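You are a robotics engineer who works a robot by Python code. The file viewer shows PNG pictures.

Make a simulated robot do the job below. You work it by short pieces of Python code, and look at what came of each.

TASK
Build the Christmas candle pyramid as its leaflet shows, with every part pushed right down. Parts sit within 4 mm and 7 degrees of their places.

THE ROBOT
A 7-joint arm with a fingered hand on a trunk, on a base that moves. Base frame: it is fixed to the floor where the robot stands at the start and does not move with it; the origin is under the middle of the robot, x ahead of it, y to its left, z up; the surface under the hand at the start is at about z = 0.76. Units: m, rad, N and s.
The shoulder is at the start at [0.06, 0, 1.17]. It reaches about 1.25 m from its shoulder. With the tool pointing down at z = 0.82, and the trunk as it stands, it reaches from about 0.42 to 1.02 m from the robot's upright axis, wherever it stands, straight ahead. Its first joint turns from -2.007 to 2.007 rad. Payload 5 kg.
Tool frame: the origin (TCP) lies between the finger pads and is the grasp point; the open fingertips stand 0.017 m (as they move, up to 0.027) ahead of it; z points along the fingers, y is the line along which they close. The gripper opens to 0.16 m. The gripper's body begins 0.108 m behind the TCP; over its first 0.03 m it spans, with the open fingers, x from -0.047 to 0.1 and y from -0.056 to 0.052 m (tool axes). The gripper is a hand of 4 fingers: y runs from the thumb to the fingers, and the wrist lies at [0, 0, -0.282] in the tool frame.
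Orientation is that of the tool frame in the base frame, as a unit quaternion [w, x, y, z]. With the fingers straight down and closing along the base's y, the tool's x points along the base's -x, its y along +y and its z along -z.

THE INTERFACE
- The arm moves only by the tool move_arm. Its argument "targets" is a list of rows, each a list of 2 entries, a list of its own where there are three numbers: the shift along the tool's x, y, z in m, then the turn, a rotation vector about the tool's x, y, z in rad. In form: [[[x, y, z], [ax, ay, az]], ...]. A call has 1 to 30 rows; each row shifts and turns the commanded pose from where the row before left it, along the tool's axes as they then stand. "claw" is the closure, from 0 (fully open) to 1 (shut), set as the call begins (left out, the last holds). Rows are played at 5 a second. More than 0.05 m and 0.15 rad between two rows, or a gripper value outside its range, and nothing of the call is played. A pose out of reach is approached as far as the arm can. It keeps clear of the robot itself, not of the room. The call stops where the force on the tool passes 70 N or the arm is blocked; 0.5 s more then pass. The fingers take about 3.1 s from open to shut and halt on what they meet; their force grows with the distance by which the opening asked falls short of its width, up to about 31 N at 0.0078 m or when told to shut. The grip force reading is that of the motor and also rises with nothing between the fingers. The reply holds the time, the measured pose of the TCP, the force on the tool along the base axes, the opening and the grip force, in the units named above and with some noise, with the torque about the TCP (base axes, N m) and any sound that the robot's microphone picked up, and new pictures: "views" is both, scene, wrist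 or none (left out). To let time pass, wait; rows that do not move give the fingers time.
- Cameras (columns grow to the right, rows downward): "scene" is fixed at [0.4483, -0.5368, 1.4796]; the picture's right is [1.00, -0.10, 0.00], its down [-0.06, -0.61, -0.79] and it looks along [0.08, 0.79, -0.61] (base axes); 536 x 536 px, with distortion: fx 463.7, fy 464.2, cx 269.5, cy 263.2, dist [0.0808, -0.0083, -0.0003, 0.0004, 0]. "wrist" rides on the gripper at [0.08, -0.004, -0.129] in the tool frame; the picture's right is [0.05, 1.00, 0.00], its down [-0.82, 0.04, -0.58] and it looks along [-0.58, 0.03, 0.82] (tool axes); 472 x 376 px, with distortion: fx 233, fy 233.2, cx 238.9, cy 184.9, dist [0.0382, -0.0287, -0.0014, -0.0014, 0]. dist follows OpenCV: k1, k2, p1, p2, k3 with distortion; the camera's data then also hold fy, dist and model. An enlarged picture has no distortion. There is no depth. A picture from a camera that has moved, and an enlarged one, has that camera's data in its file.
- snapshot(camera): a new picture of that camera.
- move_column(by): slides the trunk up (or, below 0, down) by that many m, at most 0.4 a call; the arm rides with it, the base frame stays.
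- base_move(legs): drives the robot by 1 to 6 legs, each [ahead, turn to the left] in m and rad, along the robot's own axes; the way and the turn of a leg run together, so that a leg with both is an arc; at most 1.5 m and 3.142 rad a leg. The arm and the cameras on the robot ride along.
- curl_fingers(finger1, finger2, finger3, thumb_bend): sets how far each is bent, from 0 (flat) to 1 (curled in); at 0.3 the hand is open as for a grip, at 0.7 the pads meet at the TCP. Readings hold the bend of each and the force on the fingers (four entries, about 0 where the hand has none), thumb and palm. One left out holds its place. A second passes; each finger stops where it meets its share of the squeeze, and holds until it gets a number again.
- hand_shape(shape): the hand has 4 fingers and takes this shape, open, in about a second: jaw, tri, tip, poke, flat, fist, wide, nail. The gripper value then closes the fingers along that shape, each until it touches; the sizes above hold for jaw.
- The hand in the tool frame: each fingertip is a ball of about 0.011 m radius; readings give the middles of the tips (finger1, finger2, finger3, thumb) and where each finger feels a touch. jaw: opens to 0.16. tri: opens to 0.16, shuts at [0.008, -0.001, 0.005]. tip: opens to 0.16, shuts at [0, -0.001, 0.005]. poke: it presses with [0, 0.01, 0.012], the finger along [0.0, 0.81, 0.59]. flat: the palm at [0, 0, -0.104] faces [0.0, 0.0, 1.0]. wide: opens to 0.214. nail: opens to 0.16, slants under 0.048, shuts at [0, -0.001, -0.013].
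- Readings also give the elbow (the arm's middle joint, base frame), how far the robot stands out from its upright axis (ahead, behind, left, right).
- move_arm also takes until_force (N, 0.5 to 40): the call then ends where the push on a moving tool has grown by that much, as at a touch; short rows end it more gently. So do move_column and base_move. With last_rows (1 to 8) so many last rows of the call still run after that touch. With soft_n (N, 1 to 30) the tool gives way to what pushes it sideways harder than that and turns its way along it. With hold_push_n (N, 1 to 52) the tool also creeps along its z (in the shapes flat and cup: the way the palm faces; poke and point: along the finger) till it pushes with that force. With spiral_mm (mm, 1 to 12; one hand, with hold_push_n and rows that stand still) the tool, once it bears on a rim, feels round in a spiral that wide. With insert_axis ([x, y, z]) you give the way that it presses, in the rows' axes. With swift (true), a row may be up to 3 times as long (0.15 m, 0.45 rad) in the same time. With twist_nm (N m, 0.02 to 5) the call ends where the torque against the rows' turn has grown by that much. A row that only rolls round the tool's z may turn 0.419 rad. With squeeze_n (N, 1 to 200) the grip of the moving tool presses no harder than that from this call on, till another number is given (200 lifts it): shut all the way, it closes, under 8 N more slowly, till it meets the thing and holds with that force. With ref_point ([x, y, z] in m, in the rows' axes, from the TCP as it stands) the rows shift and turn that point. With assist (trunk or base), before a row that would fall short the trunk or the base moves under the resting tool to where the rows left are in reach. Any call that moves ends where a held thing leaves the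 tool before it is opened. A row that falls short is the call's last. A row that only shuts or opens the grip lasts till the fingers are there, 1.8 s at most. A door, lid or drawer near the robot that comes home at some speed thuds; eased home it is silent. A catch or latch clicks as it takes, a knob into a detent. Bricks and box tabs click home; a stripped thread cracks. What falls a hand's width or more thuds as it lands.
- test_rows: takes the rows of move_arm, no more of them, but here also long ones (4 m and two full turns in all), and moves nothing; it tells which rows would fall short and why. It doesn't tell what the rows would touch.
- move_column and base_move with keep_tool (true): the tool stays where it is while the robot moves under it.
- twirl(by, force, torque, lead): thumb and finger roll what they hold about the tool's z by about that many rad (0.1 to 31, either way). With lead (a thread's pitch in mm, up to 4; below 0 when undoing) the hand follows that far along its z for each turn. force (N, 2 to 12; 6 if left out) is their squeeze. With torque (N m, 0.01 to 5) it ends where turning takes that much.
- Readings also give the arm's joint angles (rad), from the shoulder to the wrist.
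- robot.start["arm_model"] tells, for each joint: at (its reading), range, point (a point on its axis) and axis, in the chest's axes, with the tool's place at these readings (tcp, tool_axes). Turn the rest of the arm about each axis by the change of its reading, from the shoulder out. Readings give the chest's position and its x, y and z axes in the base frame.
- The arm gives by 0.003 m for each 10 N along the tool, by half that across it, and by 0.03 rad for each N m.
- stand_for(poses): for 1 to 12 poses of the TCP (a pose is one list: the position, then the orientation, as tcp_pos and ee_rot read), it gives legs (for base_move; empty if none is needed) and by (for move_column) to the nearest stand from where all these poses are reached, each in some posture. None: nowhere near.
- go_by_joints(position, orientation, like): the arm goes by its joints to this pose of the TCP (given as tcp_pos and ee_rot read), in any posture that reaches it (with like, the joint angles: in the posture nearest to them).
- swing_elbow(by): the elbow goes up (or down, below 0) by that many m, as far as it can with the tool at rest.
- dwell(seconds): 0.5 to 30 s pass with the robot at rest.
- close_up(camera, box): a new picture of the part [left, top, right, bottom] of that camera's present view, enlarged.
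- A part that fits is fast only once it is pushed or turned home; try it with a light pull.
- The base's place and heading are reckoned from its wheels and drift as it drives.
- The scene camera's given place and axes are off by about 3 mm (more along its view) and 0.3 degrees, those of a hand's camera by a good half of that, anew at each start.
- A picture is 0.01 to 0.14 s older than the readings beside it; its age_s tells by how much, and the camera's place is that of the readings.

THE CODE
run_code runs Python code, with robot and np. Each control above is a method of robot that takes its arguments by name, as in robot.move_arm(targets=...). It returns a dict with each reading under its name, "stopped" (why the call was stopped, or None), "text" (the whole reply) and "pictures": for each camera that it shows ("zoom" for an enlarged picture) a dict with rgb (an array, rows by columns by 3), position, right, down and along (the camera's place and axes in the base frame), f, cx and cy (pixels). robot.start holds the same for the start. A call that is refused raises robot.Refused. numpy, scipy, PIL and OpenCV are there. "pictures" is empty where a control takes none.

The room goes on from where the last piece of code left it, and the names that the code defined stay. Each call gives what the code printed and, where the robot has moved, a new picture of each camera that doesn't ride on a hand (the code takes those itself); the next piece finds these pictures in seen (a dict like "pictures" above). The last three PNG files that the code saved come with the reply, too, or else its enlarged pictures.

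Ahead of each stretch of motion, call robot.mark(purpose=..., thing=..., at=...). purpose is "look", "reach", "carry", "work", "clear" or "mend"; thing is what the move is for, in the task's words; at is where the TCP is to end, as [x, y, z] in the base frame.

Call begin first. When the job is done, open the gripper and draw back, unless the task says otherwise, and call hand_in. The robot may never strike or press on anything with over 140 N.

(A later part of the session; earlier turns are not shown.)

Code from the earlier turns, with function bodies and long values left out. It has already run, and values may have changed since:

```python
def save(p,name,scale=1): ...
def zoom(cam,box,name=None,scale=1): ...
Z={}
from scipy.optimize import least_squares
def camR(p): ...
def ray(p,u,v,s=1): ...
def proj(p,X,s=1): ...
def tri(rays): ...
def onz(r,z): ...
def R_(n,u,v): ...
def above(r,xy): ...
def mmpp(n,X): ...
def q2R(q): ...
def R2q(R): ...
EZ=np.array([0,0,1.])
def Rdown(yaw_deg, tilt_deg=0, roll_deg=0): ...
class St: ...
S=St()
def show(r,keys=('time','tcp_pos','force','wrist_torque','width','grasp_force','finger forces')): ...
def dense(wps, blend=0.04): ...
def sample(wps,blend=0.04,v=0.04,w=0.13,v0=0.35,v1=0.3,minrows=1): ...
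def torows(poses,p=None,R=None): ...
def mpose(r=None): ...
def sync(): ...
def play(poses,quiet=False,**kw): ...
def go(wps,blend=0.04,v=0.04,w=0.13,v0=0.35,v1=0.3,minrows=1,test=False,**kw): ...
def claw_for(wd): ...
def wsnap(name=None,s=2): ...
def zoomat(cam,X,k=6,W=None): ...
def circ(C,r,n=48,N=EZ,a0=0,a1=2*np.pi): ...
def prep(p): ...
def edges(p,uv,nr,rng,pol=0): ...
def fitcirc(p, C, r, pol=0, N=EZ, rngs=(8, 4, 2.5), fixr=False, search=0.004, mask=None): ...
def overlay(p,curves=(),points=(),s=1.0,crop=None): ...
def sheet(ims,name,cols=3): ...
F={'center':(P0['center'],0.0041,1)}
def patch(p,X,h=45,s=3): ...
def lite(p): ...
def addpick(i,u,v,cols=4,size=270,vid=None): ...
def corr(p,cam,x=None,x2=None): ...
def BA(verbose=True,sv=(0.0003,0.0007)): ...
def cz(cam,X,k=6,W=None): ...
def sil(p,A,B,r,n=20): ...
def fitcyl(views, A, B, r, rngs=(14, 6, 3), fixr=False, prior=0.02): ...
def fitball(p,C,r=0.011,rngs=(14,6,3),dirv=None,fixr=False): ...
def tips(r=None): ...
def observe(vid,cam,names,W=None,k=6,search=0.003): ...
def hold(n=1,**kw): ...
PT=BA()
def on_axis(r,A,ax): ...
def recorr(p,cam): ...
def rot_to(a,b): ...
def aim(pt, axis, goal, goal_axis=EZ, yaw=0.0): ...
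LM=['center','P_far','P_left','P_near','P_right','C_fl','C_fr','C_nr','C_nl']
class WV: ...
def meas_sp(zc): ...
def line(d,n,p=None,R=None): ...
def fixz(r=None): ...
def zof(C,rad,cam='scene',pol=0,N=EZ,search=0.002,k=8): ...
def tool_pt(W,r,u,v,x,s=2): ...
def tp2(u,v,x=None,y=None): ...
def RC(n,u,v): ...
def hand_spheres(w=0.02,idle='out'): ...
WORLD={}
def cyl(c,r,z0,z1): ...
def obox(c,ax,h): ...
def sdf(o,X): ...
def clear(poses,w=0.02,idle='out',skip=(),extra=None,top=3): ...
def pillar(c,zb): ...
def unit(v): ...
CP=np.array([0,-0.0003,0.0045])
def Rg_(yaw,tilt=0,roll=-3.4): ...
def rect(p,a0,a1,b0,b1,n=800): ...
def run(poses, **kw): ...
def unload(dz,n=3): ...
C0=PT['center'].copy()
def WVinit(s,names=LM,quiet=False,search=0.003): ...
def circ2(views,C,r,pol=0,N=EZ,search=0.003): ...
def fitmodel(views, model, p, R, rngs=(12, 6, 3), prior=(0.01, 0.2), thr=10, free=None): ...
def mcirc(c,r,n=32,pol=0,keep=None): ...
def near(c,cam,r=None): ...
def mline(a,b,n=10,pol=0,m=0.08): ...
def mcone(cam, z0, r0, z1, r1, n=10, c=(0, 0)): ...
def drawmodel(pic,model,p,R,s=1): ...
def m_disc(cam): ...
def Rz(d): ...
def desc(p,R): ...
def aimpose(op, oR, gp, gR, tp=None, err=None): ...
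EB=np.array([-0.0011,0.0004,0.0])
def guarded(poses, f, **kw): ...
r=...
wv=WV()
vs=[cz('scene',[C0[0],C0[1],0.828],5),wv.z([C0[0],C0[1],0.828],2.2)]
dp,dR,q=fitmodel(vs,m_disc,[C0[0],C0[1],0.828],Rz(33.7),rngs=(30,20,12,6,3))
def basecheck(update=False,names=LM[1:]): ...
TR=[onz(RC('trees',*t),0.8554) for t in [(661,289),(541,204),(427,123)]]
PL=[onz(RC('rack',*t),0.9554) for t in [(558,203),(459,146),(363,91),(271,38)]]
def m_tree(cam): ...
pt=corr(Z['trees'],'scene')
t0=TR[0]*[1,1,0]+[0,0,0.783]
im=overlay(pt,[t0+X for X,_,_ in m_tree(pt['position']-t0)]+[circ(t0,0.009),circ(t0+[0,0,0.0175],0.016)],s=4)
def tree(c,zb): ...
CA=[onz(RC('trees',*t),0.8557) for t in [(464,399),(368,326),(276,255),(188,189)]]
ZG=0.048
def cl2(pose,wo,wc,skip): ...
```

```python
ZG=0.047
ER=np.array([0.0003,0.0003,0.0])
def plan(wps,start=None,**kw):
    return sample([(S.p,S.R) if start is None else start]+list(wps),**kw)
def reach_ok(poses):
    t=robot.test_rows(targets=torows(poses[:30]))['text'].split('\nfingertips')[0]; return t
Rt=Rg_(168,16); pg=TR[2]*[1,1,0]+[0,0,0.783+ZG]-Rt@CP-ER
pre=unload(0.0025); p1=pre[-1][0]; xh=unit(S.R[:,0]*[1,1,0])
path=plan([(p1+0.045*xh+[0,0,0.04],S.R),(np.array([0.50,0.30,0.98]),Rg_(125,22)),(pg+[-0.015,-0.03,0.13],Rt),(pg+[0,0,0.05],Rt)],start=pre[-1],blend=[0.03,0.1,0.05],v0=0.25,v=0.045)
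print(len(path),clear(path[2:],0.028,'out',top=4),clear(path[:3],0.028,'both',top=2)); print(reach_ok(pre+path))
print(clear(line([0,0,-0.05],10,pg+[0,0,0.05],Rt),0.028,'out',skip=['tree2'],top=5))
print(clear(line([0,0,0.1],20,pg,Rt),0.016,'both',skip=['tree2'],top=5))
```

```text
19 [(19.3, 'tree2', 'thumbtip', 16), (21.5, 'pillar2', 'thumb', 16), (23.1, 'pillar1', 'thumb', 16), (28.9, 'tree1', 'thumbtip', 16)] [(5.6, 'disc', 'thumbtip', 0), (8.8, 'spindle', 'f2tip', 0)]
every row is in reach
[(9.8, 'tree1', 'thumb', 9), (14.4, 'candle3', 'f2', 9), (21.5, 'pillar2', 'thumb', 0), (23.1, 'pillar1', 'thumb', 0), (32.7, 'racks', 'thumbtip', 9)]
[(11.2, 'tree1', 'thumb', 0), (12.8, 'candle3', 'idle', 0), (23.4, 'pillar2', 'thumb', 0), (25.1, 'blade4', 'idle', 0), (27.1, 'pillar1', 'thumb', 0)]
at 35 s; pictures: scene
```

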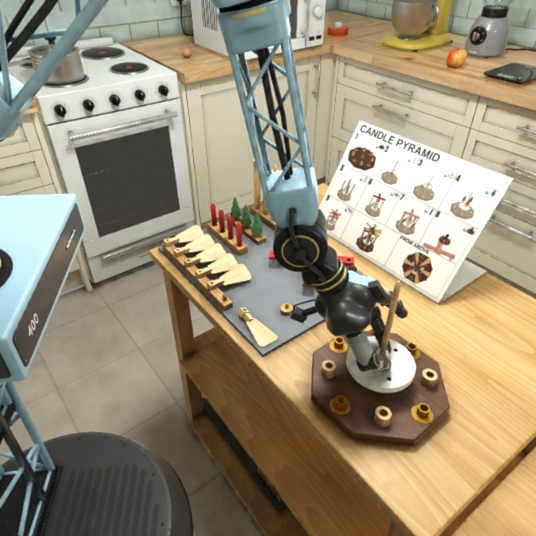

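```python
robot.mark(purpose='clear',thing='turntable disc',at=p1.tolist())
r=play(pre,claw=claw_for(0.029))
robot.mark(purpose='reach',thing='tree',at=pg.tolist())
r=play(path); print(r['joint angles'])
wv=WV([])
def m_tree(cam):
    o=mcone(cam,0.052,0.0077,0.070,0.0016)+mcone(cam,0.036,0.0118,0.043,0.0085,6)+mcone(cam,0.019,0.0155,0.027,0.012,6)
    o+=[mcirc([0,0,0.0498],0.0084,24,keep=near([0,0,0],cam)),mcirc([0,0,0.0337],0.0124,28,keep=near([0,0,0],cam))]
    return o
def drawhand(pic,p,R,w=0.028,idle='out',s=1):
    H=hand_spheres(w,idle); H=H[H[:,4]<5]; cs=[]
    for h in H[::2]:
        c=p+R@h[:3]; cs.append(circ(c,h[3],16,N=unit(c-pic['position'])))
    return overlay(pic,cs,s=s)
t0=TR[2]*[1,1,0]+[0,0,0.783]
vs=[cz('scene',t0+[0,0,0.07],4),wv.z(t0+[0,0,0.05],3)]
sheet([drawhand(vs[0],wv.p,wv.R),drawmodel(vs[1],m_tree,t0,np.eye(3)),overlay(wv.W)],'z1.png')
dp,dR,q=fitmodel([cz('scene',C0*[1,1,0]+[0,0,0.828],5)],m_disc,[C0[0],C0[1],0.828],Rz(33.3),rngs=(12,6,3),prior=(0.001,0.1)); print('disc',desc(dp,dR),q)
```

```text
stopped: None | time=35.7 tcp_pos=[0.7017, -0.0001, 0.8501] force=[0.4, -0.3, 0.3] wrist_torque=[-0.01, -0.04, 0.01] width=0.0272 grasp_force=0.1 finger forces=[0.0, 0.0, 0.0, 0.1, 0.0, 0.1]
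  rows 3 err mm [-0.9074  0.1831  0.3   ] mrad [ 0.1831 -1.0554 -0.9914]
   ["joints allow a turn about the tool's z of: [6.109, -3.665]"]
stopped: None | time=40.0 tcp_pos=[0.4598, 0.5695, 0.885] force=[-0.1, 0.1, 0.2] wrist_torque=[0.03, -0.01, -0.02] width=0.029 grasp_force=0.1 finger forces=[0.0, 0.0, 0.0, 0.1, 0.0, 0.0]
  rows 19 err mm [-0.4576 -0.3701  0.6648] mrad [ 0.1217  1.8268 -0.394 ]
   ["joints allow a turn about the tool's z of: [6.109, -1.92]"]
[-0.569, 0.745, 0.414, 1.887, -0.264, 0.347, -1.85]
view fit [] res None true-cmd [-0.5 -0.4  0.7] [ 0.1  1.8 -0.4]
disc p=[0.7013 0.002  0.827 ] axis=[-0.0007  0.0009  1.    ] yaw=31.5 {'med': 0.22, 'inl': 205, 'n': 211, 'sd': [0.08, 0.17, 0.2, 0.86, 0.93, 1.08]}
at 40 s; pictures: scene, z1.png
```

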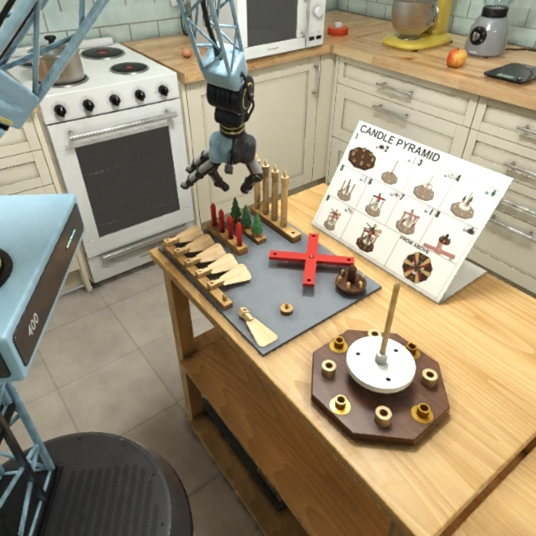

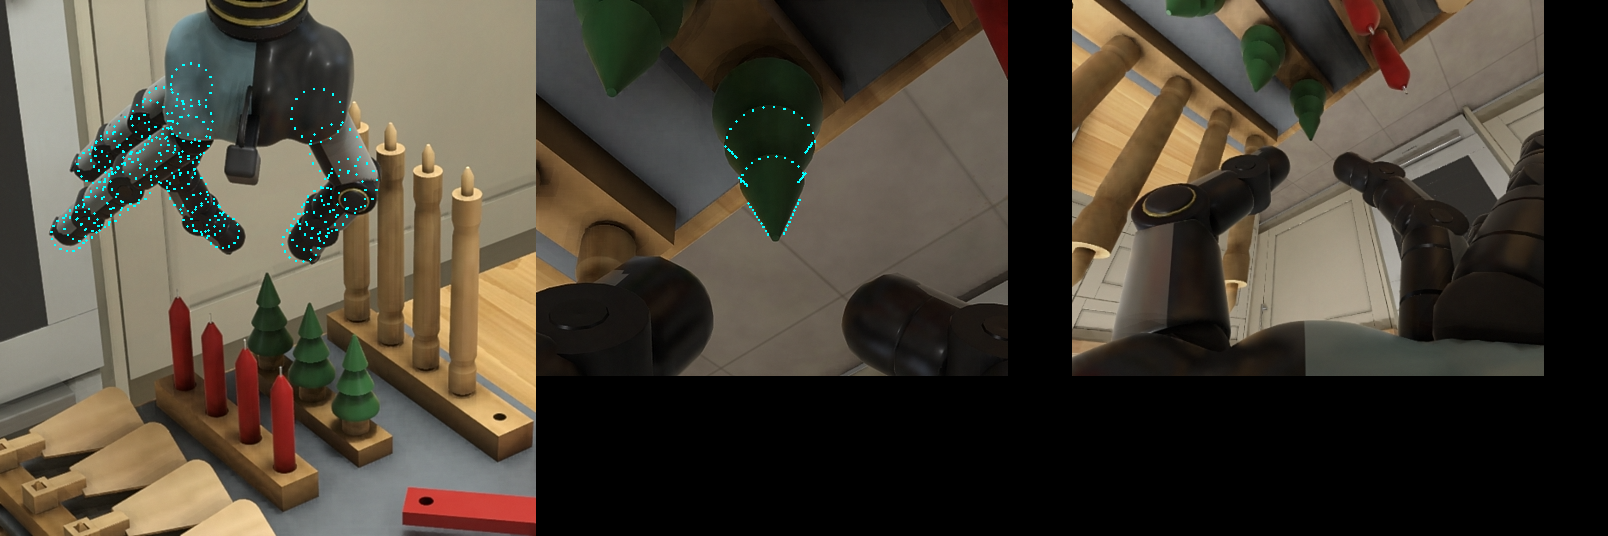

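```python
def fitup(vs,model,p0,R0=np.eye(3),rngs=(12,6,3),prior=(0.003,0.02),free=[1,1,1,1,1,0]):
    return fitmodel(vs,model,p0,R0,rngs=rngs,prior=prior,free=free)
vs=[cz('scene',t0+[0,0,0.04],6),wv.z(t0+[0,0,0.045],5)]
tp_,tR,q=fitup(vs,m_tree,t0,free=[1,1,0,0,0,0]); print(desc(tp_,tR),q,1000*(tp_-t0))
tp2_,tR,q=fitup(vs,m_tree,t0); print(desc(tp2_,tR),q,1000*(tp2_-t0))
pg=tp_*[1,1,0]+[0,0,0.783+ZG]-Rt@CP-0.6*wv.err
r=go([(pg,Rt)],v=0.02)
wv=WV([]); vs=[cz('scene',t0+[0,0,0.04],6),wv.z(t0+[0,0,0.04],3)]
tp2_,tR,q=fitup(vs,m_tree,tp_,free=[1,1,0,0,0,0]); print('grip point in tool',1000*wv.R.T@(tp2_+[0,0,ZG]-wv.p),q)
sheet([drawmodel(v,m_tree,tp2_,tR) for v in vs],'z1.png')
```

```text
p=[0.461  0.5706 0.783 ] axis=[0. 0. 1.] yaw=0.0 {'med': 0.42, 'inl': 84, 'n': 106, 'sd': [0.02, 0.03, 1.2, 8.0, 8.0, 8.0]} [ 0.164  -0.7475  0.    ]
p=[0.4611 0.5705 0.784 ] axis=[-0.003  -0.0117  0.9999] yaw=0.0 {'med': 0.35, 'inl': 91, 'n': 105, 'sd': [0.09, 0.14, 0.14, 3.06, 1.55, 8.0]} [ 0.2744 -0.8604  0.9936]
stopped: None | time=41.3 tcp_pos=[0.461, 0.5708, 0.8348] force=[0.2, -0.5, 0.3] wrist_torque=[0.02, 0.0, -0.03] width=0.029 grasp_force=0.1 finger forces=[0.0, 0.0, 0.0, 0.0, 0.0, 0.1]
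  rows 5 err mm [0.0039 1.1553 0.8637] mrad [-1.2329  0.7961 -2.1078]
   ["joints allow a turn about the tool's z of: [6.109, -1.92]"]
view fit [] res None true-cmd [0.  1.2 0.9] [-1.2  0.8 -2.1]
grip point in tool [2.2873 0.6627 4.3865] {'med': 1.23, 'inl': 41, 'n': 111, 'sd': [0.03, 0.08, 1.2, 8.0, 8.0, 8.0]}
at 41 s; pictures: scene, z1.png
```

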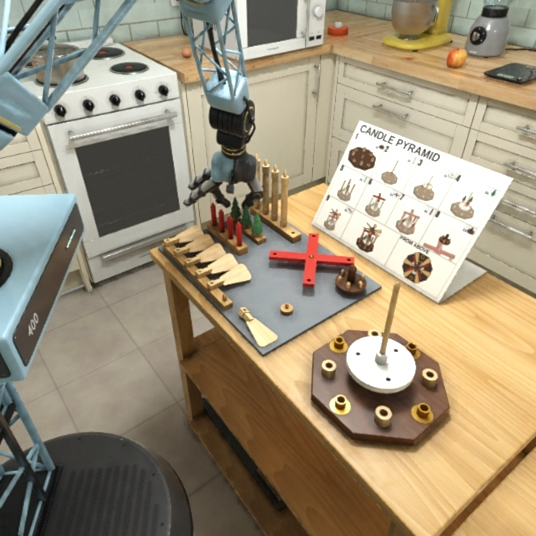

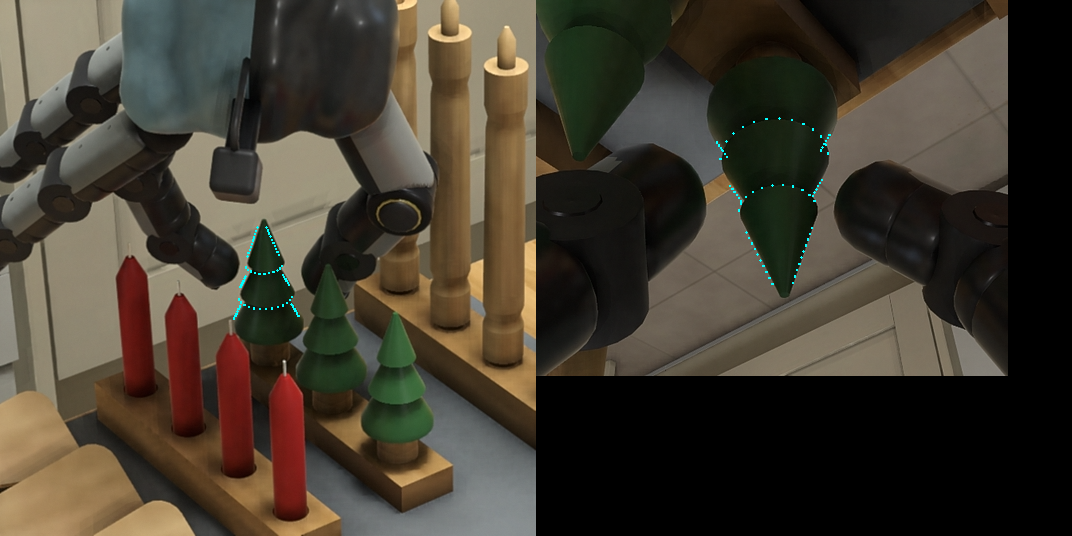

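```python
def grip(w,f,shift=(0,0,0),n=None):
    p=S.p+np.array(shift)
    if np.linalg.norm(shift)>0: return play([(p,S.R)]*(n or 5),claw=claw_for(w),squeeze_n=f)
    return play([(p,S.R)],claw=claw_for(w),squeeze_n=f)
sh=S.R@np.array([0.0012,0.0007,0]); sh[2]=0
r=grip(0.005,20,sh); print(r['fingertips'])
wv=WV([]); vs=[cz('scene',t0+[0,0,0.04],6),wv.z(t0+[0,0,0.04],3)]
op,oR,q=fitup(vs,m_tree,tp_+[0,0,0.0005],prior=(0.003,0.1)); print(desc(op,oR),q,'grip point in tool',1000*wv.R.T@(op+oR@[0,0,ZG]-wv.p))
sheet([drawmodel(v,m_tree,op,oR) for v in vs],'z1.png')
```

```text
stopped: stopped in row 5: the held thing left the tool; the commanded pose is now the measured one | time=42.8 tcp_pos=[0.4609, 0.5689, 0.8348] force=[0.2, -1.2, 0.3] wrist_torque=[0.0, 0.0, -0.01] width=0.0063 grasp_force=20.0 finger forces=[0.0, 0.1, 0.1, 0.0, 0.1, 0.1]
  rows 5 err mm [0.8296 0.2495 0.8637] mrad [-1.2329  0.7961 -2.1078]
   ['mean force: [0.1, 0.01, 0.35]', "joints allow a turn about the tool's z of: [6.109, -1.92]", 'stopped in row 5: the held thing left the tool; the commanded pose is now the measured one']
[[0.03, 0.121, -0.0117], [-0.0002, 0.0054, 0.0031], [-0.0299, 0.1213, -0.012], [-0.0007, -0.0126, 0.0023]]
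view fit [] res None true-cmd [0.8 0.2 0.9] [-1.2  0.8 -2.1]
p=[0.458  0.5682 0.7843] axis=[-0.0051 -0.0765  0.9971] yaw=0.0 {'med': 0.96, 'inl': 28, 'n': 52, 'sd': [0.13, 0.57, 0.42, 11.39, 3.87, 40.0]} grip point in tool [5.6296 1.9921 2.3157]
at 43 s; pictures: scene, z1.png
```

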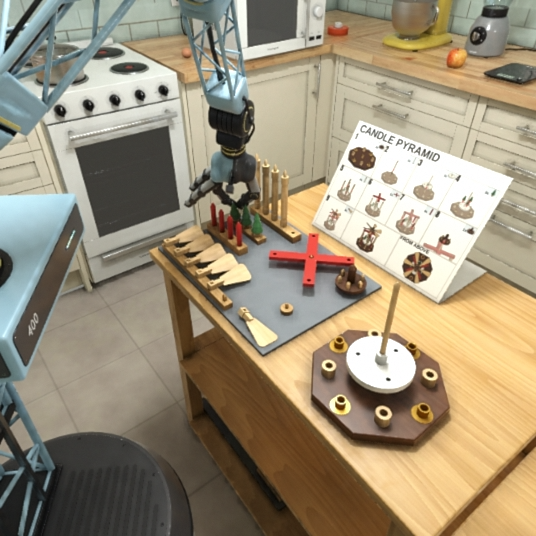

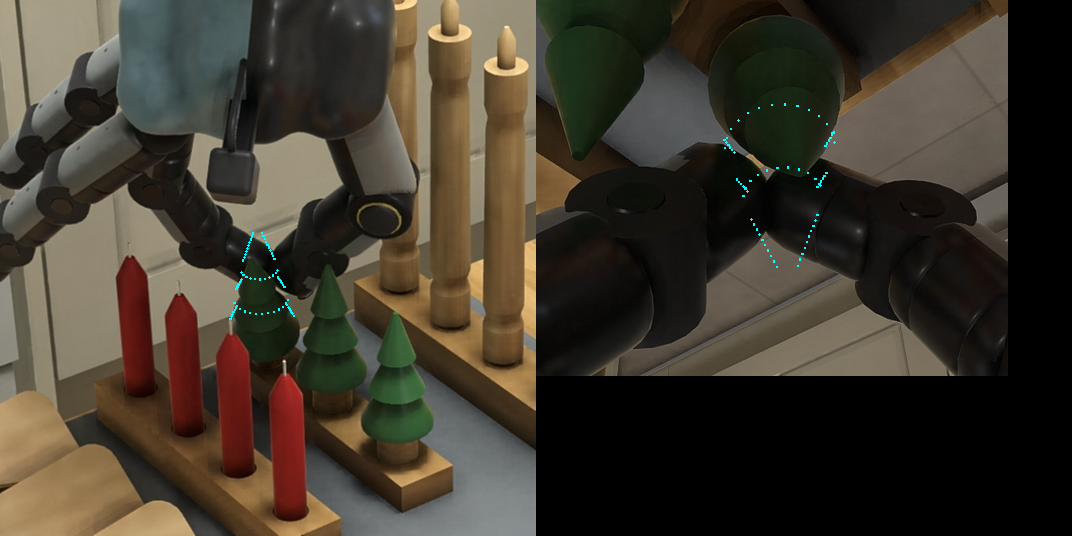

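```python
print(r['text'])
S.pcmd_old=S.p.copy(); sync()
vs=[cz('scene',t0+[0,0,0.035],9),wv.z(t0+[0,-0.01,0.035],4)]
def bright(p,g=0.55):
    q=dict(p); q.pop('_g',None); q['rgb']=(255*(np.asarray(p['rgb'])/255.)**g).astype(np.uint8); return q
vs=[bright(v) for v in vs]
sheet([overlay(v,s=1.5) for v in vs],'z1.png')
```

```text
time: 42.8
tcp_pos: [0.4609, 0.5689, 0.8348]
ee_rot: [0.089, -0.625, 0.767, 0.11]
force: [0.2, -1.2, 0.3]
mean force: [0.1, 0.01, 0.35]
wrist_torque: [0.0, 0.0, -0.01]
width: 0.0063
grasp_force: 20.0
shape: tip
bend: [0.05, 0.72, 0.05, 0.68]
finger forces: [0.0, 0.1, 0.1, 0.0, 0.1, 0.1]
fingertips: [[0.03, 0.121, -0.0117], [-0.0002, 0.0054, 0.0031], [-0.0299, 0.1213, -0.012], [-0.0007, -0.0126, 0.0023]]
joint angles: [-0.597, 0.82, 0.372, 1.883, -0.295, 0.271, -1.834]
elbow: [0.376, 0.2367, 1.4824]
joints allow a turn about the tool's z of: [6.109, -1.92]
trunk travel left (down, up): [-0.525, 0.465]
robot x, y, heading: [0.0003, -0.0026, -0.001]
stands out: [0.534, 0.31, 0.631, 0.35]
chest position: [-0.0001, -0.0002, 1.1702]
chest axes: [[1.0, 0.0, -0.0001], [0.0, 1.0, -0.0003], [0.0001, 0.0003, 1.0]]
stopped in row 5: the held thing left the tool; the commanded pose is now the measured one
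at 43 s; pictures: z1.png
```

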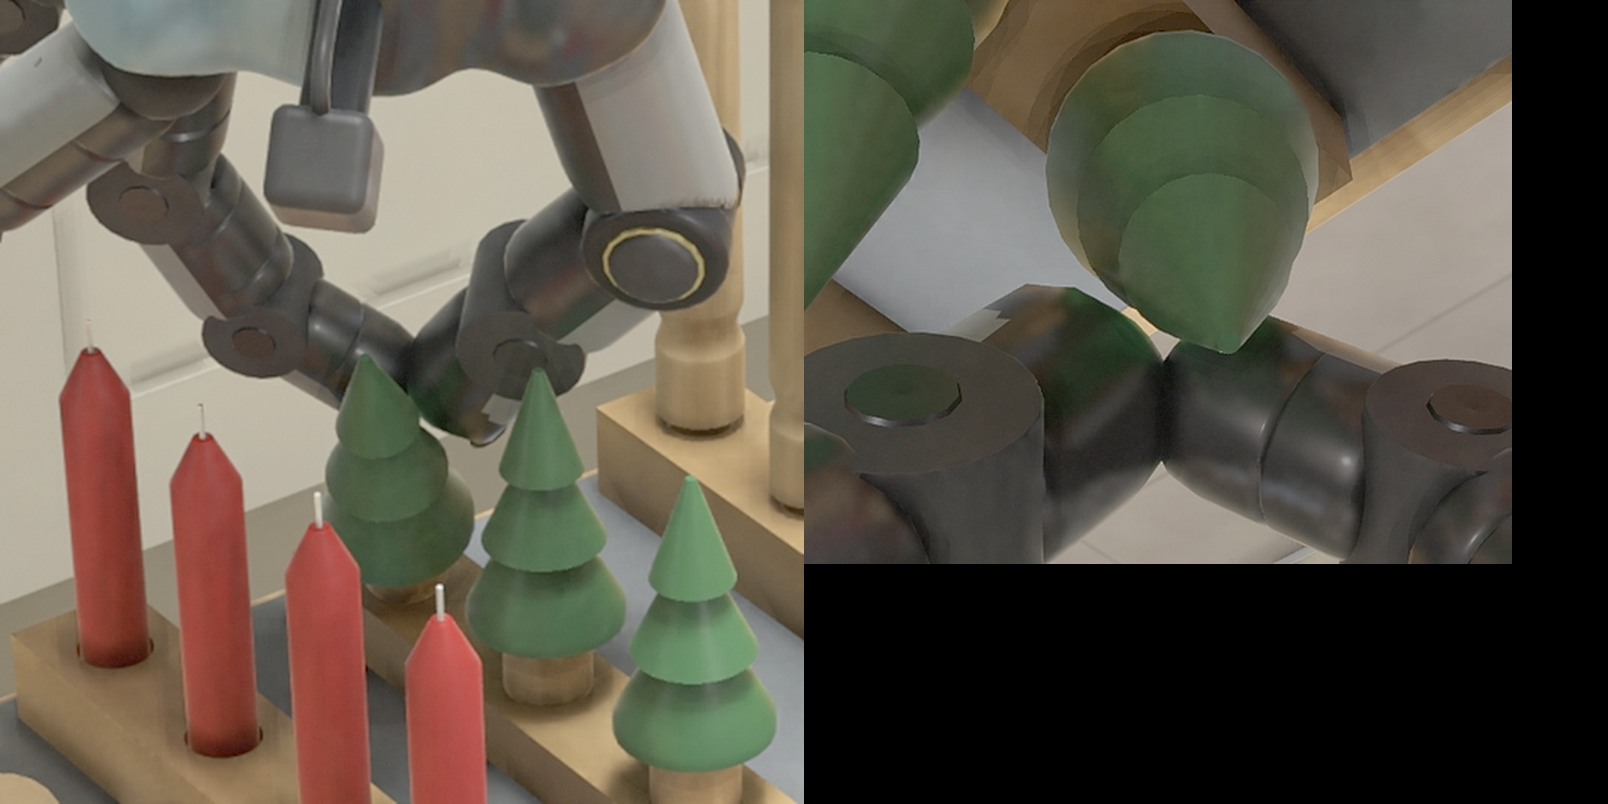

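```python
tipX,e=tri([ray(vs[0],364,356,1.5),ray(vs[1],1231-804,346,1.5)]); print('tip',tipX,e)
ax0=unit(tipX-(tp_+[0,-0.001,0.003])); R0=rot_to(EZ,ax0)
def m_tree(cam):
    o=mcone(cam,0.052,0.0077,0.070,0.0016)+mcone(cam,0.036,0.0118,0.043,0.0085,6)+mcone(cam,0.019,0.0155,0.027,0.012,6)
    o+=[mcirc([0,0,0.0498],0.0084,24,keep=near([0,0,0],cam)),mcirc([0,0,0.0337],0.0124,28,keep=near([0,0,0],cam)),mcirc([0,0,0.0165],0.016,28,keep=near([0,0,0],cam))]
    return o
op,oR,q=fitmodel(vs,m_tree,tipX-0.0724*ax0,R0,rngs=(15,8,4,3),prior=(0.003,0.1),thr=5); print(desc(op,oR),q,np.degrees(np.arccos(oR[2,2])))
sheet([drawmodel(v,m_tree,op,oR,1.5) for v in vs],'z1.png')
for t in tips()[[1,3]]:
    l=oR.T@(t-op); print('ball in tree frame: rho,z',1000*np.hypot(*l[:2]),1000*l[2])
print('axis at rack top',op+oR[:,2]*(0.783-op[2])/oR[2,2],'was',tp_)
```

```text
tip [0.4531 0.5367 0.8551] [np.float64(0.86), np.float64(0.86)]
p=[0.4587 0.5664 0.7871] axis=[-0.0857 -0.3916  0.9162] yaw=-0.2 {'med': 0.33, 'inl': 68, 'n': 103, 'sd': [0.04, 0.08, 0.17, 3.69, 15.73, 36.63]} 23.630187061454606
ball in tree frame: rho,z 21.919289006609322 39.803617064488776
ball in tree frame: rho,z 26.163977267269058 39.433328951753204
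axis at rack top [0.4591 0.5682 0.783 ] was [0.461  0.5706 0.783 ]
at 43 s; pictures: z1.png
```

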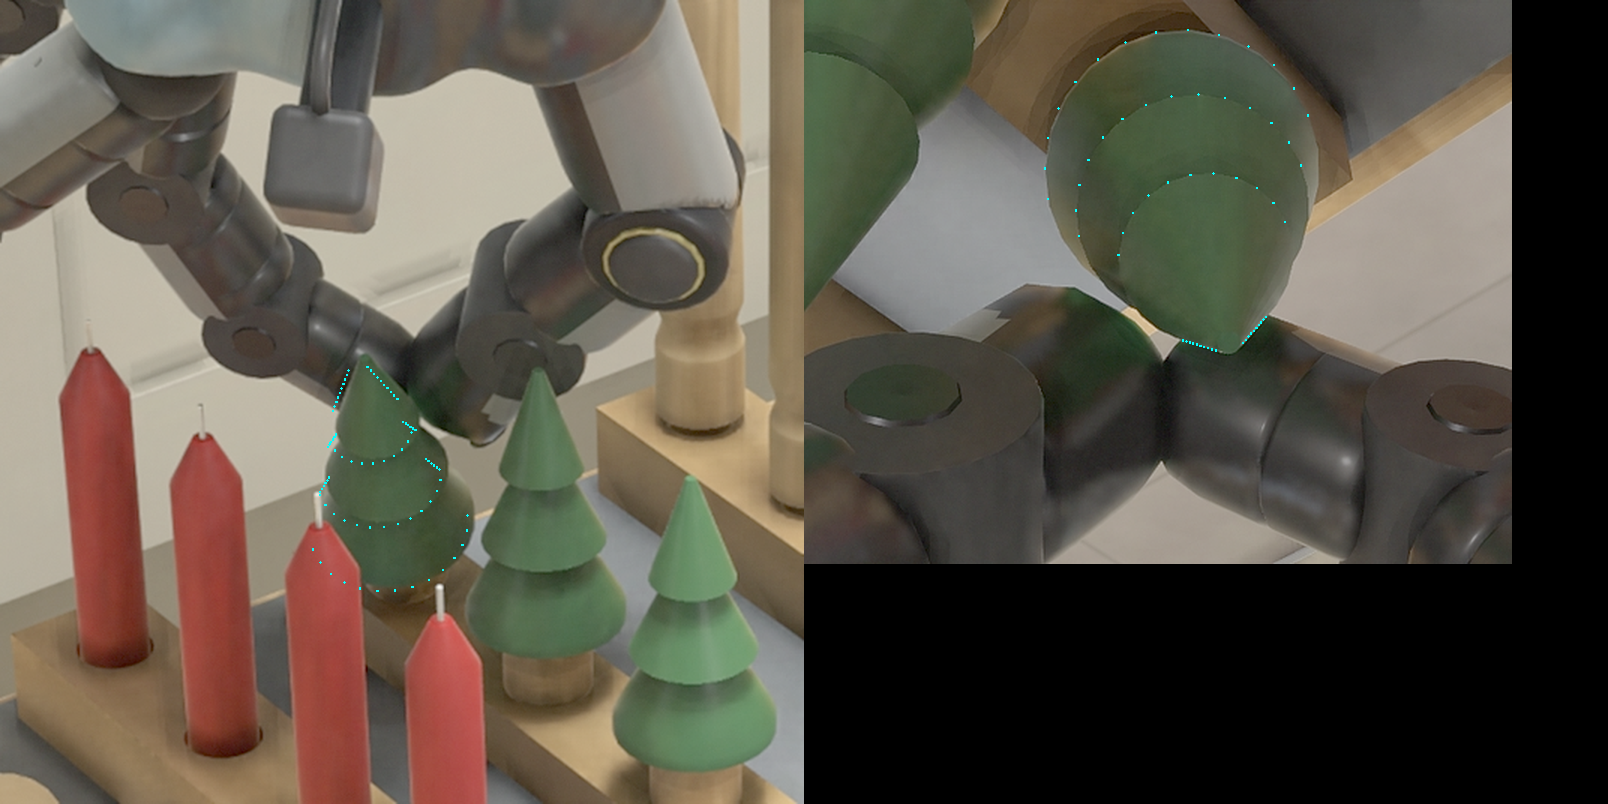

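```python
LEAN=(op.copy(),oR.copy())
for ZG_,wo,wc in [(0.032,0.033,0.023),(0.0155,0.041,0.03)]:
  for i,gone in [(2,[]),(0,[]),(1,[2]),(1,[0,2]),(0,[1,2])]:
    best=[]
    for tilt in (0,8,14,20,28):
        b=[]
        for yaw in range(0,360,4):
            R=Rg_(yaw,tilt); pg=TR[i]*[1,1,0]+[0,0,0.783+ZG_]-R@CP
            c=cl2((pg,R),wo,wc,[f'tree{j}' for j in gone+[i]]+['racks']); b.append((c[0],yaw,c[1][:2]+c[1][-1],c[2]))
        b.sort(reverse=True); best.append((tilt,b[0]))
    print(ZG_,'tree',i,'gone',gone,best)
```

```text
0.032 tree 2 gone [] [(0, (4.3, 84, 'pi3', 'palm')), (8, (7.2, 164, 'tr1', 'thumb')), (14, (4.2, 164, 'tr1', 'thumb')), (20, (3.4, 168, 'ca3', 'idle')), (28, (0.3, 96, 'ca2', 'thumb'))]
0.032 tree 0 gone [] [(0, (1.8, 252, 'pi0', 'palm')), (8, (-2.1, 192, 'ca2', 'idle')), (14, (-1.6, 196, 'bl2', 'idle')), (20, (-3.6, 156, 'ca2', 'idle')), (28, (-4.5, 208, 'bl2', 'idle'))]
0.032 tree 1 gone [2] [(0, (1.0, 168, 'pi1', 'palm')), (8, (1.5, 164, 'ca2', 'idle')), (14, (1.6, 168, 'ca2', 'idle')), (20, (1.0, 164, 'tr0', 'thumb')), (28, (0.9, 96, 'tr0', 'thumbtip'))]
0.032 tree 1 gone [0, 2] [(0, (14.8, 120, 'pi1', 'palm')), (8, (23.6, 112, 'pi3', 'idle')), (14, (21.1, 112, 'ca3', 'idle')), (20, (13.7, 108, 'ca0', 'thumb')), (28, (7.0, 108, 'ca0', 'thumb'))]
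0.032 tree 0 gone [1, 2] [(0, (11.6, 124, 'pi0', 'palm')), (8, (20.4, 116, 'pi3', 'idle')), (14, (14.9, 112, 'pi3', 'idle')), (20, (11.3, 112, 'ca2', 'idle')), (28, (5.7, 104, 'pi3', 'idle'))]
0.0155 tree 2 gone [] [(0, (2.4, 84, 'tr1', 'thumbtip')), (8, (1.6, 84, 'ca2', 'thumb')), (14, (0.4, 88, 'ca2', 'thumb')), (20, (-1.4, 92, 'ca2', 'thumb')), (28, (-5.1, 100, 'tr1', 'thumbtip'))]
0.0155 tree 0 gone [] [(0, (-1.8, 256, 'ca0', 'idle')), (8, (-5.3, 224, 'bl2', 'idle')), (14, (-4.7, 228, 'pi1', 'thumb')), (20, (-5.3, 156, 'ca1', 'idle')), (28, (-8.5, 156, 'ca1', 'f2'))]
0.0155 tree 1 gone [2] [(0, (-3.6, 164, 'ca2', 'idle')), (8, (-3.1, 176, 'bl4', 'idle')), (14, (-2.8, 168, 'ca2', 'idle')), (20, (-3.3, 96, 'tr0', 'thumbtip')), (28, (-3.9, 96, 'ca0', 'thumb'))]
0.0155 tree 1 gone [0, 2] [(0, (11.2, 120, 'pi1', 'palm')), (8, (13.9, 116, 'mat', 'thumbtip')), (14, (13.7, 108, 'ca0', 'thumb')), (20, (7.6, 108, 'ca3', 'idle')), (28, (-1.1, 104, 'ca0', 'thumb'))]
0.0155 tree 0 gone [1, 2] [(0, (7.4, 124, 'pi0', 'palm')), (8, (13.9, 116, 'mat', 'thumbtip')), (14, (12.6, 112, 'ca2', 'idle')), (20, (7.7, 108, 'ca2', 'idle')), (28, (-0.7, 104, 'ca2', 'idle'))]
at 43 s; pictures: none, as the robot has not moved
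```

```python
op,oR=LEAN
WORLD['tree2']=[cyl(op+oR[:,2]*z,r_,(op+oR[:,2]*z)[2]-0.4*r_-0.001,(op+oR[:,2]*z)[2]+0.4*r_+0.001) for z,r_ in [(0.016,0.016),(0.025,0.013),(0.034,0.0124),(0.042,0.010),(0.05,0.0084),(0.056,0.0064),(0.062,0.0044),(0.067,0.003),(0.072,0.001)]]
T2=np.array([0.4610,0.5708,0.783])
for yaw in (82,86,90):
  for tilt in (12,15):
    Rt=Rg_(yaw,tilt); yh=unit(Rt[:,1]*[1,1,0])
    cpt=op+oR[:,2]*0.063; ld=unit(oR[:,2]*[1,1,0])
    pA=cpt+0.0065*yh-Rt@CP; pB=T2+[0,0,cpt[2]-0.783]-Rt@CP; pg=T2+[0,0,0.047]-Rt@CP
    path=plan([(S.p+[0,0.002,0.05],S.R),(pA+[0,0,0.045],Rt),(pA,Rt)],blend=[0.015,0.015],v=0.02,w=0.13)
    print(yaw,tilt,len(path),clear(path[1:],0.029,'out',top=3),'| nudge',clear(line(pB-pA,6,pA,Rt),0.029,'out',skip=['tree2'],top=1),'| grip',clear([(pg,Rt)],0.029,'out',skip=['tree2'],top=2),clear([(pg,Rt)],0.016,'both',skip=['tree2'],top=1))
```

```text
82 12 18 [(2.1, 'tree2', 'thumbtip', 15), (5.2, 'candle2', 'thumb', 16), (14.8, 'candle1', 'thumb', 16)] | nudge [(6.8, 'candle2', 'thumb', 0)] | grip [(8.8, 'candle2', 'thumb', 0), (9.8, 'tree1', 'thumbtip', 0)] [(11.1, 'candle2', 'thumb', 0)]
82 15 18 [(2.1, 'tree2', 'thumbtip', 15), (4.1, 'candle2', 'thumb', 16), (15.0, 'candle1', 'thumb', 16)] | nudge [(5.4, 'candle2', 'thumb', 0)] | grip [(6.8, 'candle2', 'thumb', 0), (9.7, 'tree1', 'thumbtip', 0)] [(9.1, 'candle2', 'thumb', 0)]
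86 12 17 [(2.1, 'tree2', 'thumbtip', 14), (7.2, 'candle2', 'thumb', 15), (14.0, 'candle1', 'thumb', 15)] | nudge [(8.9, 'candle2', 'thumb', 0)] | grip [(8.2, 'tree1', 'thumbtip', 0), (11.8, 'candle2', 'thumb', 0)] [(11.6, 'tree1', 'thumbtip', 0)]
86 15 17 [(2.1, 'tree2', 'thumbtip', 14), (6.1, 'candle2', 'thumb', 15), (13.9, 'candle1', 'thumb', 15)] | nudge [(7.6, 'candle2', 'thumb', 0)] | grip [(8.2, 'tree1', 'thumbtip', 0), (9.5, 'candle2', 'thumb', 0)] [(11.3, 'candle2', 'thumb', 0)]
90 12 17 [(2.2, 'tree2', 'thumbtip', 14), (9.3, 'candle2', 'thumb', 15), (13.5, 'candle1', 'thumb', 15)] | nudge [(9.3, 'tree1', 'thumbtip', 3)] | grip [(6.7, 'tree1', 'thumbtip', 0), (15.0, 'candle2', 'thumb', 0)] [(10.6, 'tree1', 'thumbtip', 0)]
90 15 17 [(2.2, 'tree2', 'thumbtip', 14), (8.2, 'candle2', 'thumb', 15), (13.2, 'candle1', 'thumb', 15)] | nudge [(9.2, 'tree1', 'thumbtip', 3)] | grip [(6.7, 'tree1', 'thumbtip', 0), (12.7, 'candle2', 'thumb', 0)] [(10.6, 'tree1', 'thumbtip', 0)]
at 43 s; pictures: none, as the robot has not moved
```

```python
Rt=Rg_(86,14); yh=unit(Rt[:,1]*[1,1,0])
cpt=op+oR[:,2]*0.063
pA=cpt+0.005*yh-Rt@CP-[0,0.0003,0.0006]; pB=T2+[0,0,cpt[2]-0.783]-Rt@CP-[0,0.0003,0.0006]
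robot.mark(purpose='mend',thing='tree',at=pA.tolist())
path=plan([(S.p+[0,0.002,0.05],S.R),(pA+[0,0,0.045],Rt),(pA,Rt)],blend=[0.015,0.015],v=0.02,w=0.14)
r=play(path,claw=claw_for(0.029))
wv=WV([])
vs=[bright(cz('scene',t0+[0,-0.01,0.045],8)),bright(wv.z(t0+[0,-0.015,0.04],3))]
op,oR,q=fitmodel(vs,m_tree,*LEAN,rngs=(15,8,4,3),prior=(0.003,0.1),thr=5); print(desc(op,oR),q,np.degrees(np.arccos(oR[2,2])))
sheet([drawmodel(v,m_tree,op,oR,1.2) for v in vs],'z1.png')
```

```text
stopped: None | time=46.8 tcp_pos=[0.4519, 0.5459, 0.8476] force=[1.0, 0.7, -0.3] wrist_torque=[-0.01, 0.01, -0.03] width=0.0288 grasp_force=0.2 finger forces=[0.0, 0.0, 0.0, 0.1, 0.0, 0.1]
  rows 17 err mm [-0.6095 -0.6794 -0.9767] mrad [-0.2603  3.609   0.0904]
   ["joints allow a turn about the tool's z of: [3.665, -3.491]"]
view fit [] res None true-cmd [-0.6 -0.7 -1. ] [-0.3  3.6  0.1]
p=[0.4599 0.5661 0.7878] axis=[-0.0868 -0.3948  0.9147] yaw=-1.8 {'med': 0.5, 'inl': 91, 'n': 136, 'sd': [0.08, 0.08, 0.07, 2.35, 8.74, 19.03]} 23.842607111927855
at 47 s; pictures: scene, z1.png
```

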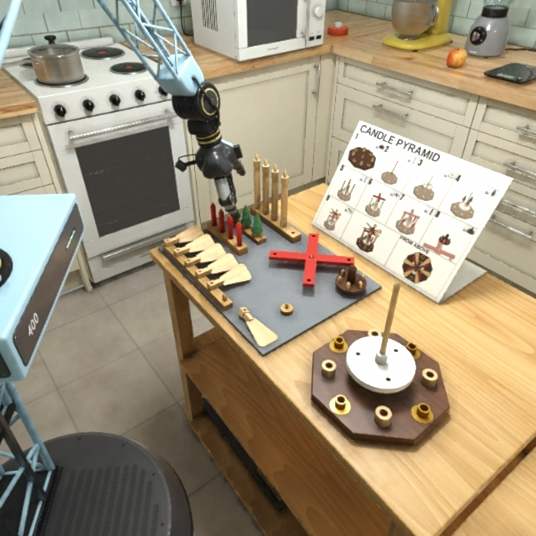

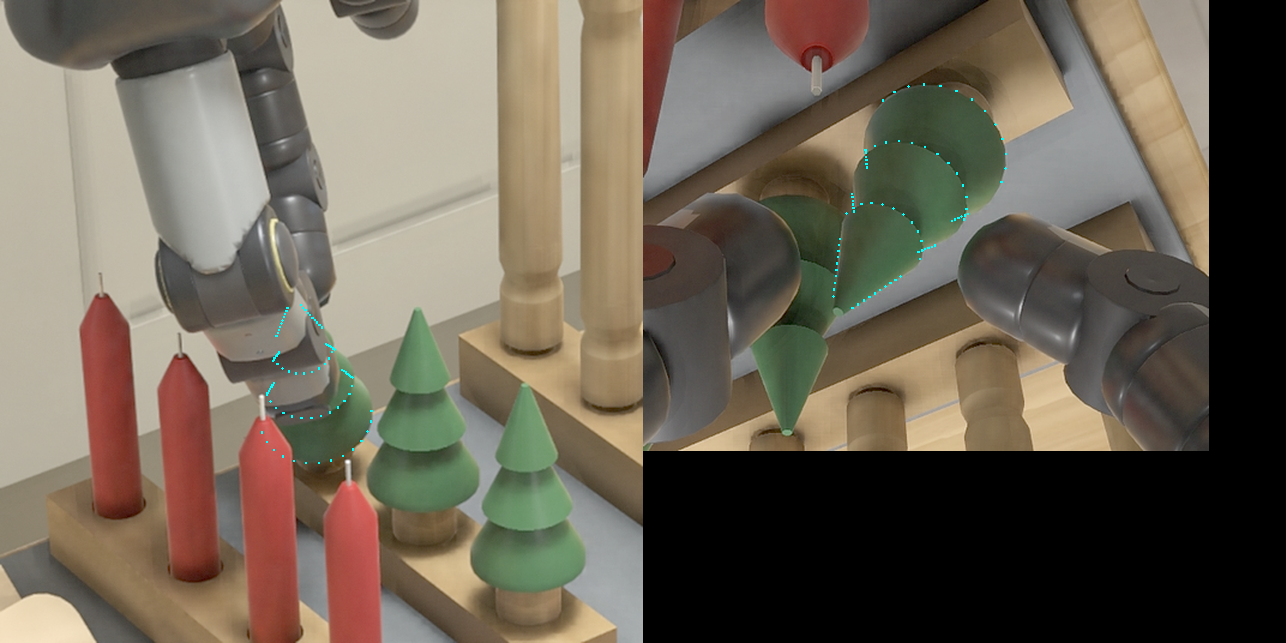

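```python
pB=pB+[0.0006,0,0]
r=go([(pB,Rt)],v=0.005,v0=0.8,v1=0.8)
wv=WV([])
vs=[bright(cz('scene',t0+[0,0,0.04],8)),bright(wv.z(t0+[0,0,0.04],3))]
op,oR,q=fitmodel(vs,m_tree,T2+[0,0,0.0005],np.eye(3),rngs=(15,8,4,3),prior=(0.003,0.1),thr=5); print(desc(op,oR),q,np.degrees(np.arccos(oR[2,2])))
sheet([drawmodel(v,m_tree,op,oR,1.2) for v in vs],'z1.png')
```

```text
stopped: None | time=48.2 tcp_pos=[0.4595, 0.5716, 0.8482] force=[-0.2, -0.3, 0.6] wrist_torque=[-0.01, 0.01, 0.0] width=0.0288 grasp_force=0.1 finger forces=[0.0, 0.1, 0.0, 0.1, 0.1, 0.0]
  rows 6 err mm [-1.0139  0.9914 -0.3767] mrad [-0.2603  3.609   0.0904]
   ["joints allow a turn about the tool's z of: [3.84, -3.491]"]
view fit [] res None true-cmd [-1.   1.  -0.4] [-0.3  3.6  0.1]
p=[0.4611 0.5715 0.7825] axis=[-0.0085 -0.0017  1.    ] yaw=0.4 {'med': 0.75, 'inl': 89, 'n': 143, 'sd': [0.11, 0.09, 0.05, 1.84, 2.44, 40.02]} 0.49627583016047827
at 48 s; pictures: scene, z1.png
```

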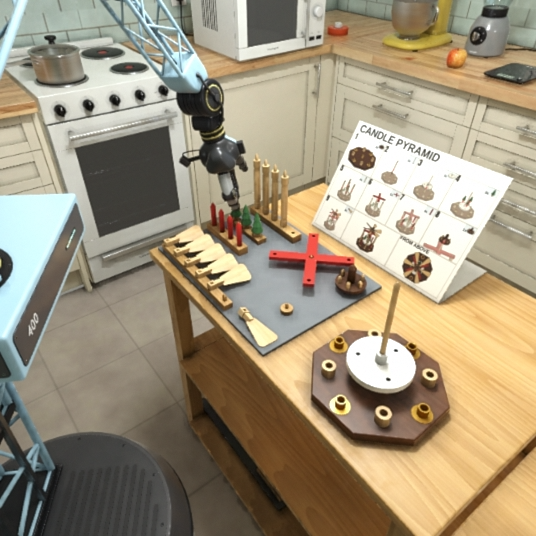

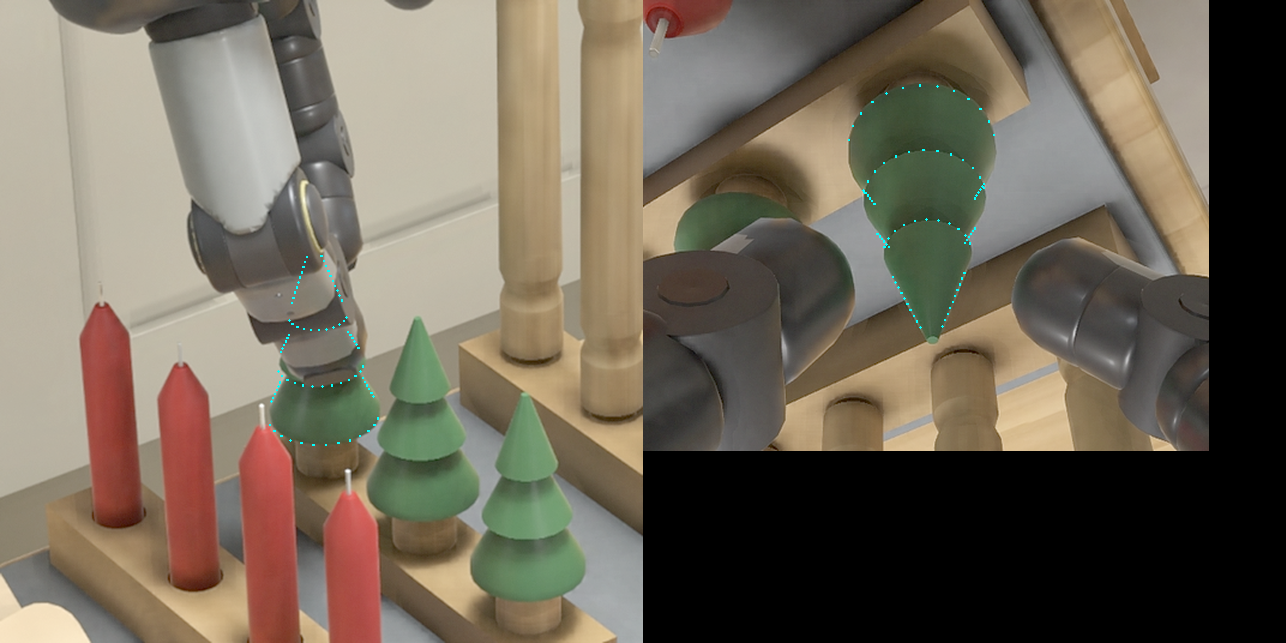

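```python
robot.mark(purpose='reach',thing='tree',at=(S.p-[0,0,0.016]).tolist())
r=go([(S.p+[0.0003,0,-0.0165],Rt)],v=0.008,v0=0.8,v1=0.6)
wv=WV([])
vs=[bright(cz('scene',t0+[0,0,0.04],8)),bright(wv.z(t0+[0,0,0.04],3))]
op,oR,q=fitmodel(vs[1:],m_tree,T2,np.eye(3),rngs=(15,8,4,3),free=[1,1,0,0,0,0],thr=5); print(desc(op,oR),q,'in tool',1000*wv.R.T@(op+[0,0,0.047]-wv.p))
r=grip(0.011,5); print(r['fingertips'])
wv=WV([])
vs=[bright(cz('scene',t0+[0,0,0.04],8)),bright(wv.z(t0+[0,0,0.04],3))]
op,oR,q=fitmodel(vs,m_tree,T2,np.eye(3),rngs=(15,8,4,3),prior=(0.003,0.1),thr=5); print(desc(op,oR),q,'in tool',1000*wv.R.T@(op+oR@[0,0,0.047]-wv.p))
sheet([drawmodel(v,m_tree,op,oR,1.2) for v in vs],'z1.png')
```

```text
stopped: None | time=49.1 tcp_pos=[0.4594, 0.569, 0.8309] force=[0.8, -0.6, 0.4] wrist_torque=[0.01, -0.04, -0.01] width=0.0288 grasp_force=0.1 finger forces=[0.1, 0.0, 0.1, 0.0, 0.0, 0.0]
  rows 3 err mm [-1.4139 -1.6086 -1.1767] mrad [-0.2603  3.609   0.0904]
   ["joints allow a turn about the tool's z of: [4.014, -3.491]"]
view fit [] res None true-cmd [-1.4 -1.6 -1.2] [-0.3  3.6  0.1]
p=[0.4602 0.5704 0.783 ] axis=[0. 0. 1.] yaw=0.0 {'med': 0.49, 'inl': 58, 'n': 82, 'sd': [0.04, 0.03, 4.0, 80.0, 80.0, 80.0]} in tool [-0.4931  1.4053  1.1324]
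stopped: None | time=50.4 tcp_pos=[0.4594, 0.5689, 0.8311] force=[-0.3, 0.7, 0.7] wrist_torque=[-0.04, -0.01, 0.02] width=0.0167 grasp_force=5.2 finger forces=[0.0, 4.0, 0.1, 0.1, 3.9, 0.0]
  rows 1 err mm [-1.4139 -1.7086 -0.9767] mrad [-0.2603  3.609   0.0904]
   ['mean force: [-0.01, -0.09, -0.04]', 'touch: [-, [0.0001, 0.0092, 0.008], -, [0.0013, -0.0106, 0.0074]]', "joints allow a turn about the tool's z of: [4.014, -3.491]"]
[[0.0308, 0.1139, -0.0062], [-0.0002, 0.0177, 0.0063], [-0.0299, 0.1139, -0.0057], [-0.0001, -0.0212, 0.0042]]
view fit [] res None true-cmd [-1.4 -1.7 -1. ] [-0.3  3.6  0.1]
p=[0.4606 0.5706 0.7826] axis=[ 0.0077 -0.0006  1.    ] yaw=4.6 {'med': 0.76, 'inl': 84, 'n': 143, 'sd': [0.1, 0.09, 0.06, 1.93, 2.33, 40.0]} in tool [-1.0414  1.6885  1.8752]
at 50 s; pictures: scene, z1.png
```

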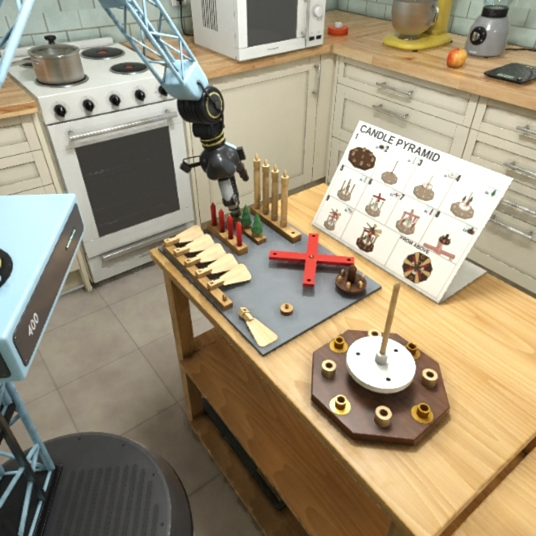

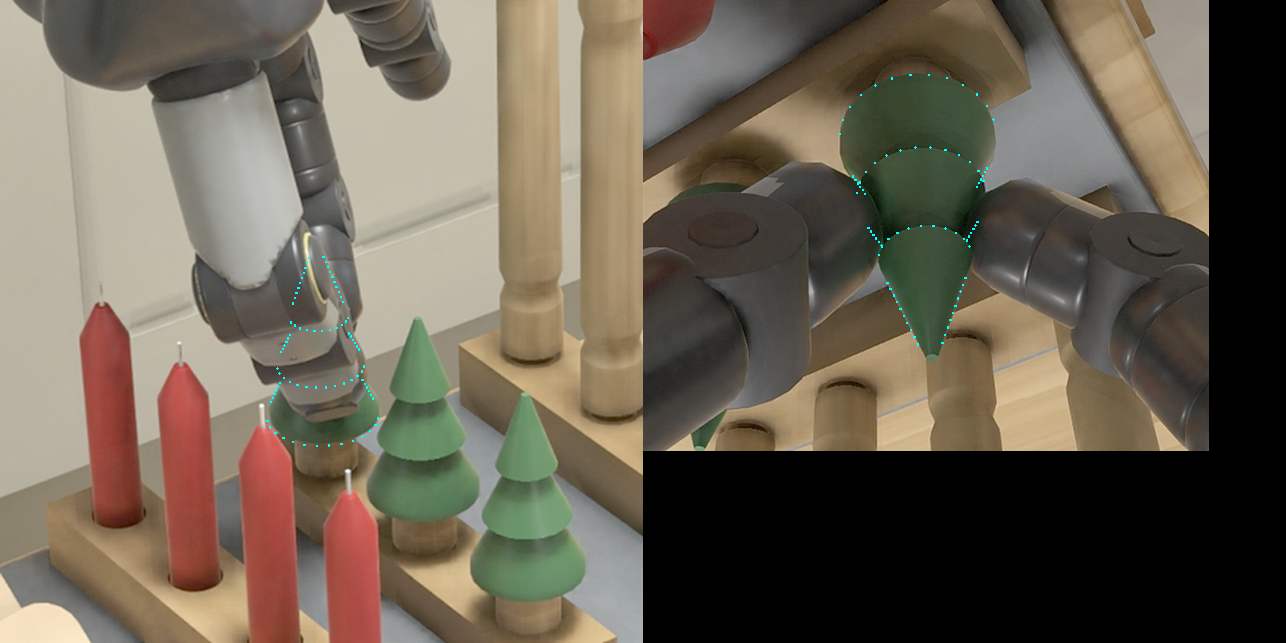

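```python
DY=31.5; ZD=0.8282
def dhole(k): return C0*[1,1,0]+Rz(DY+120*k)@[0.041,0,ZD]
def held_spheres(op,oR,lst,tp=None,tR=None):
    tp=wv.p if tp is None else tp; tR=wv.R if tR is None else tR
    return np.array([[*(tR.T@(op+oR@np.array(l[:3])-tp)),l[3],8] for l in lst])
TS=[(0,0,-0.006,0.004),(0,0,0.006,0.009),(0,0,0.018,0.016),(0,0,0.036,0.012),(0,0,0.052,0.008),(0,0,0.068,0.004)]
WORLD.pop('tree2')
def carry_pose(op,oR,goal,yaw,err,goal_axis=EZ):
    # body origin to goal, body upright, hand heading yaw
    Q=rot_to(oR[:,2],goal_axis); y=Q@S.R[:,1]; Q=Rz(yaw-np.degrees(np.arctan2(y[1],y[0])))@Q
    return np.array(goal)+Q@(wv.p-op)-err,Q@S.R
wv.p=S.p+np.array([-0.001,-0.0005,-0.0008])
p2,R2=carry_pose(op,oR,dhole(1)+[0,0,0.022],88,EB)
p0=S.p.copy()
path=plan([(p0+[0,0,0.025],S.R),(p0+[-0.005,-0.005,0.12],S.R),(np.array([0.49,0.40,0.96]),R2),(p2+[-0.04,0.025,0.04],R2),(p2,R2)],blend=[0.01,0.04,0.08,0.04],v=0.045,v0=0.15)
ex=held_spheres(op,oR,TS)
print(len(path),clear(path[1:],0.018,'both',skip=['racks'],extra=ex,top=5)); print(reach_ok(path))
print(clear([(p2-[0,0,0.022],R2)],0.03,'both'))
```

```text
18 [(12.2, 'disc', 'held', 16), (15.8, 'spindle', 'palm', 16), (18.2, 'pillar3', 'idle', 2), (22.5, 'tree1', 'thumbtip', 0), (27.5, 'pillar2', 'idle', 3)]
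every row is in reach
[(7.2, 'spindle', 'palm', 0), (21.4, 'disc', 'thumbtip', 0), (63.1, 'sockets', 'idle', 0)]
at 50 s; pictures: scene
```

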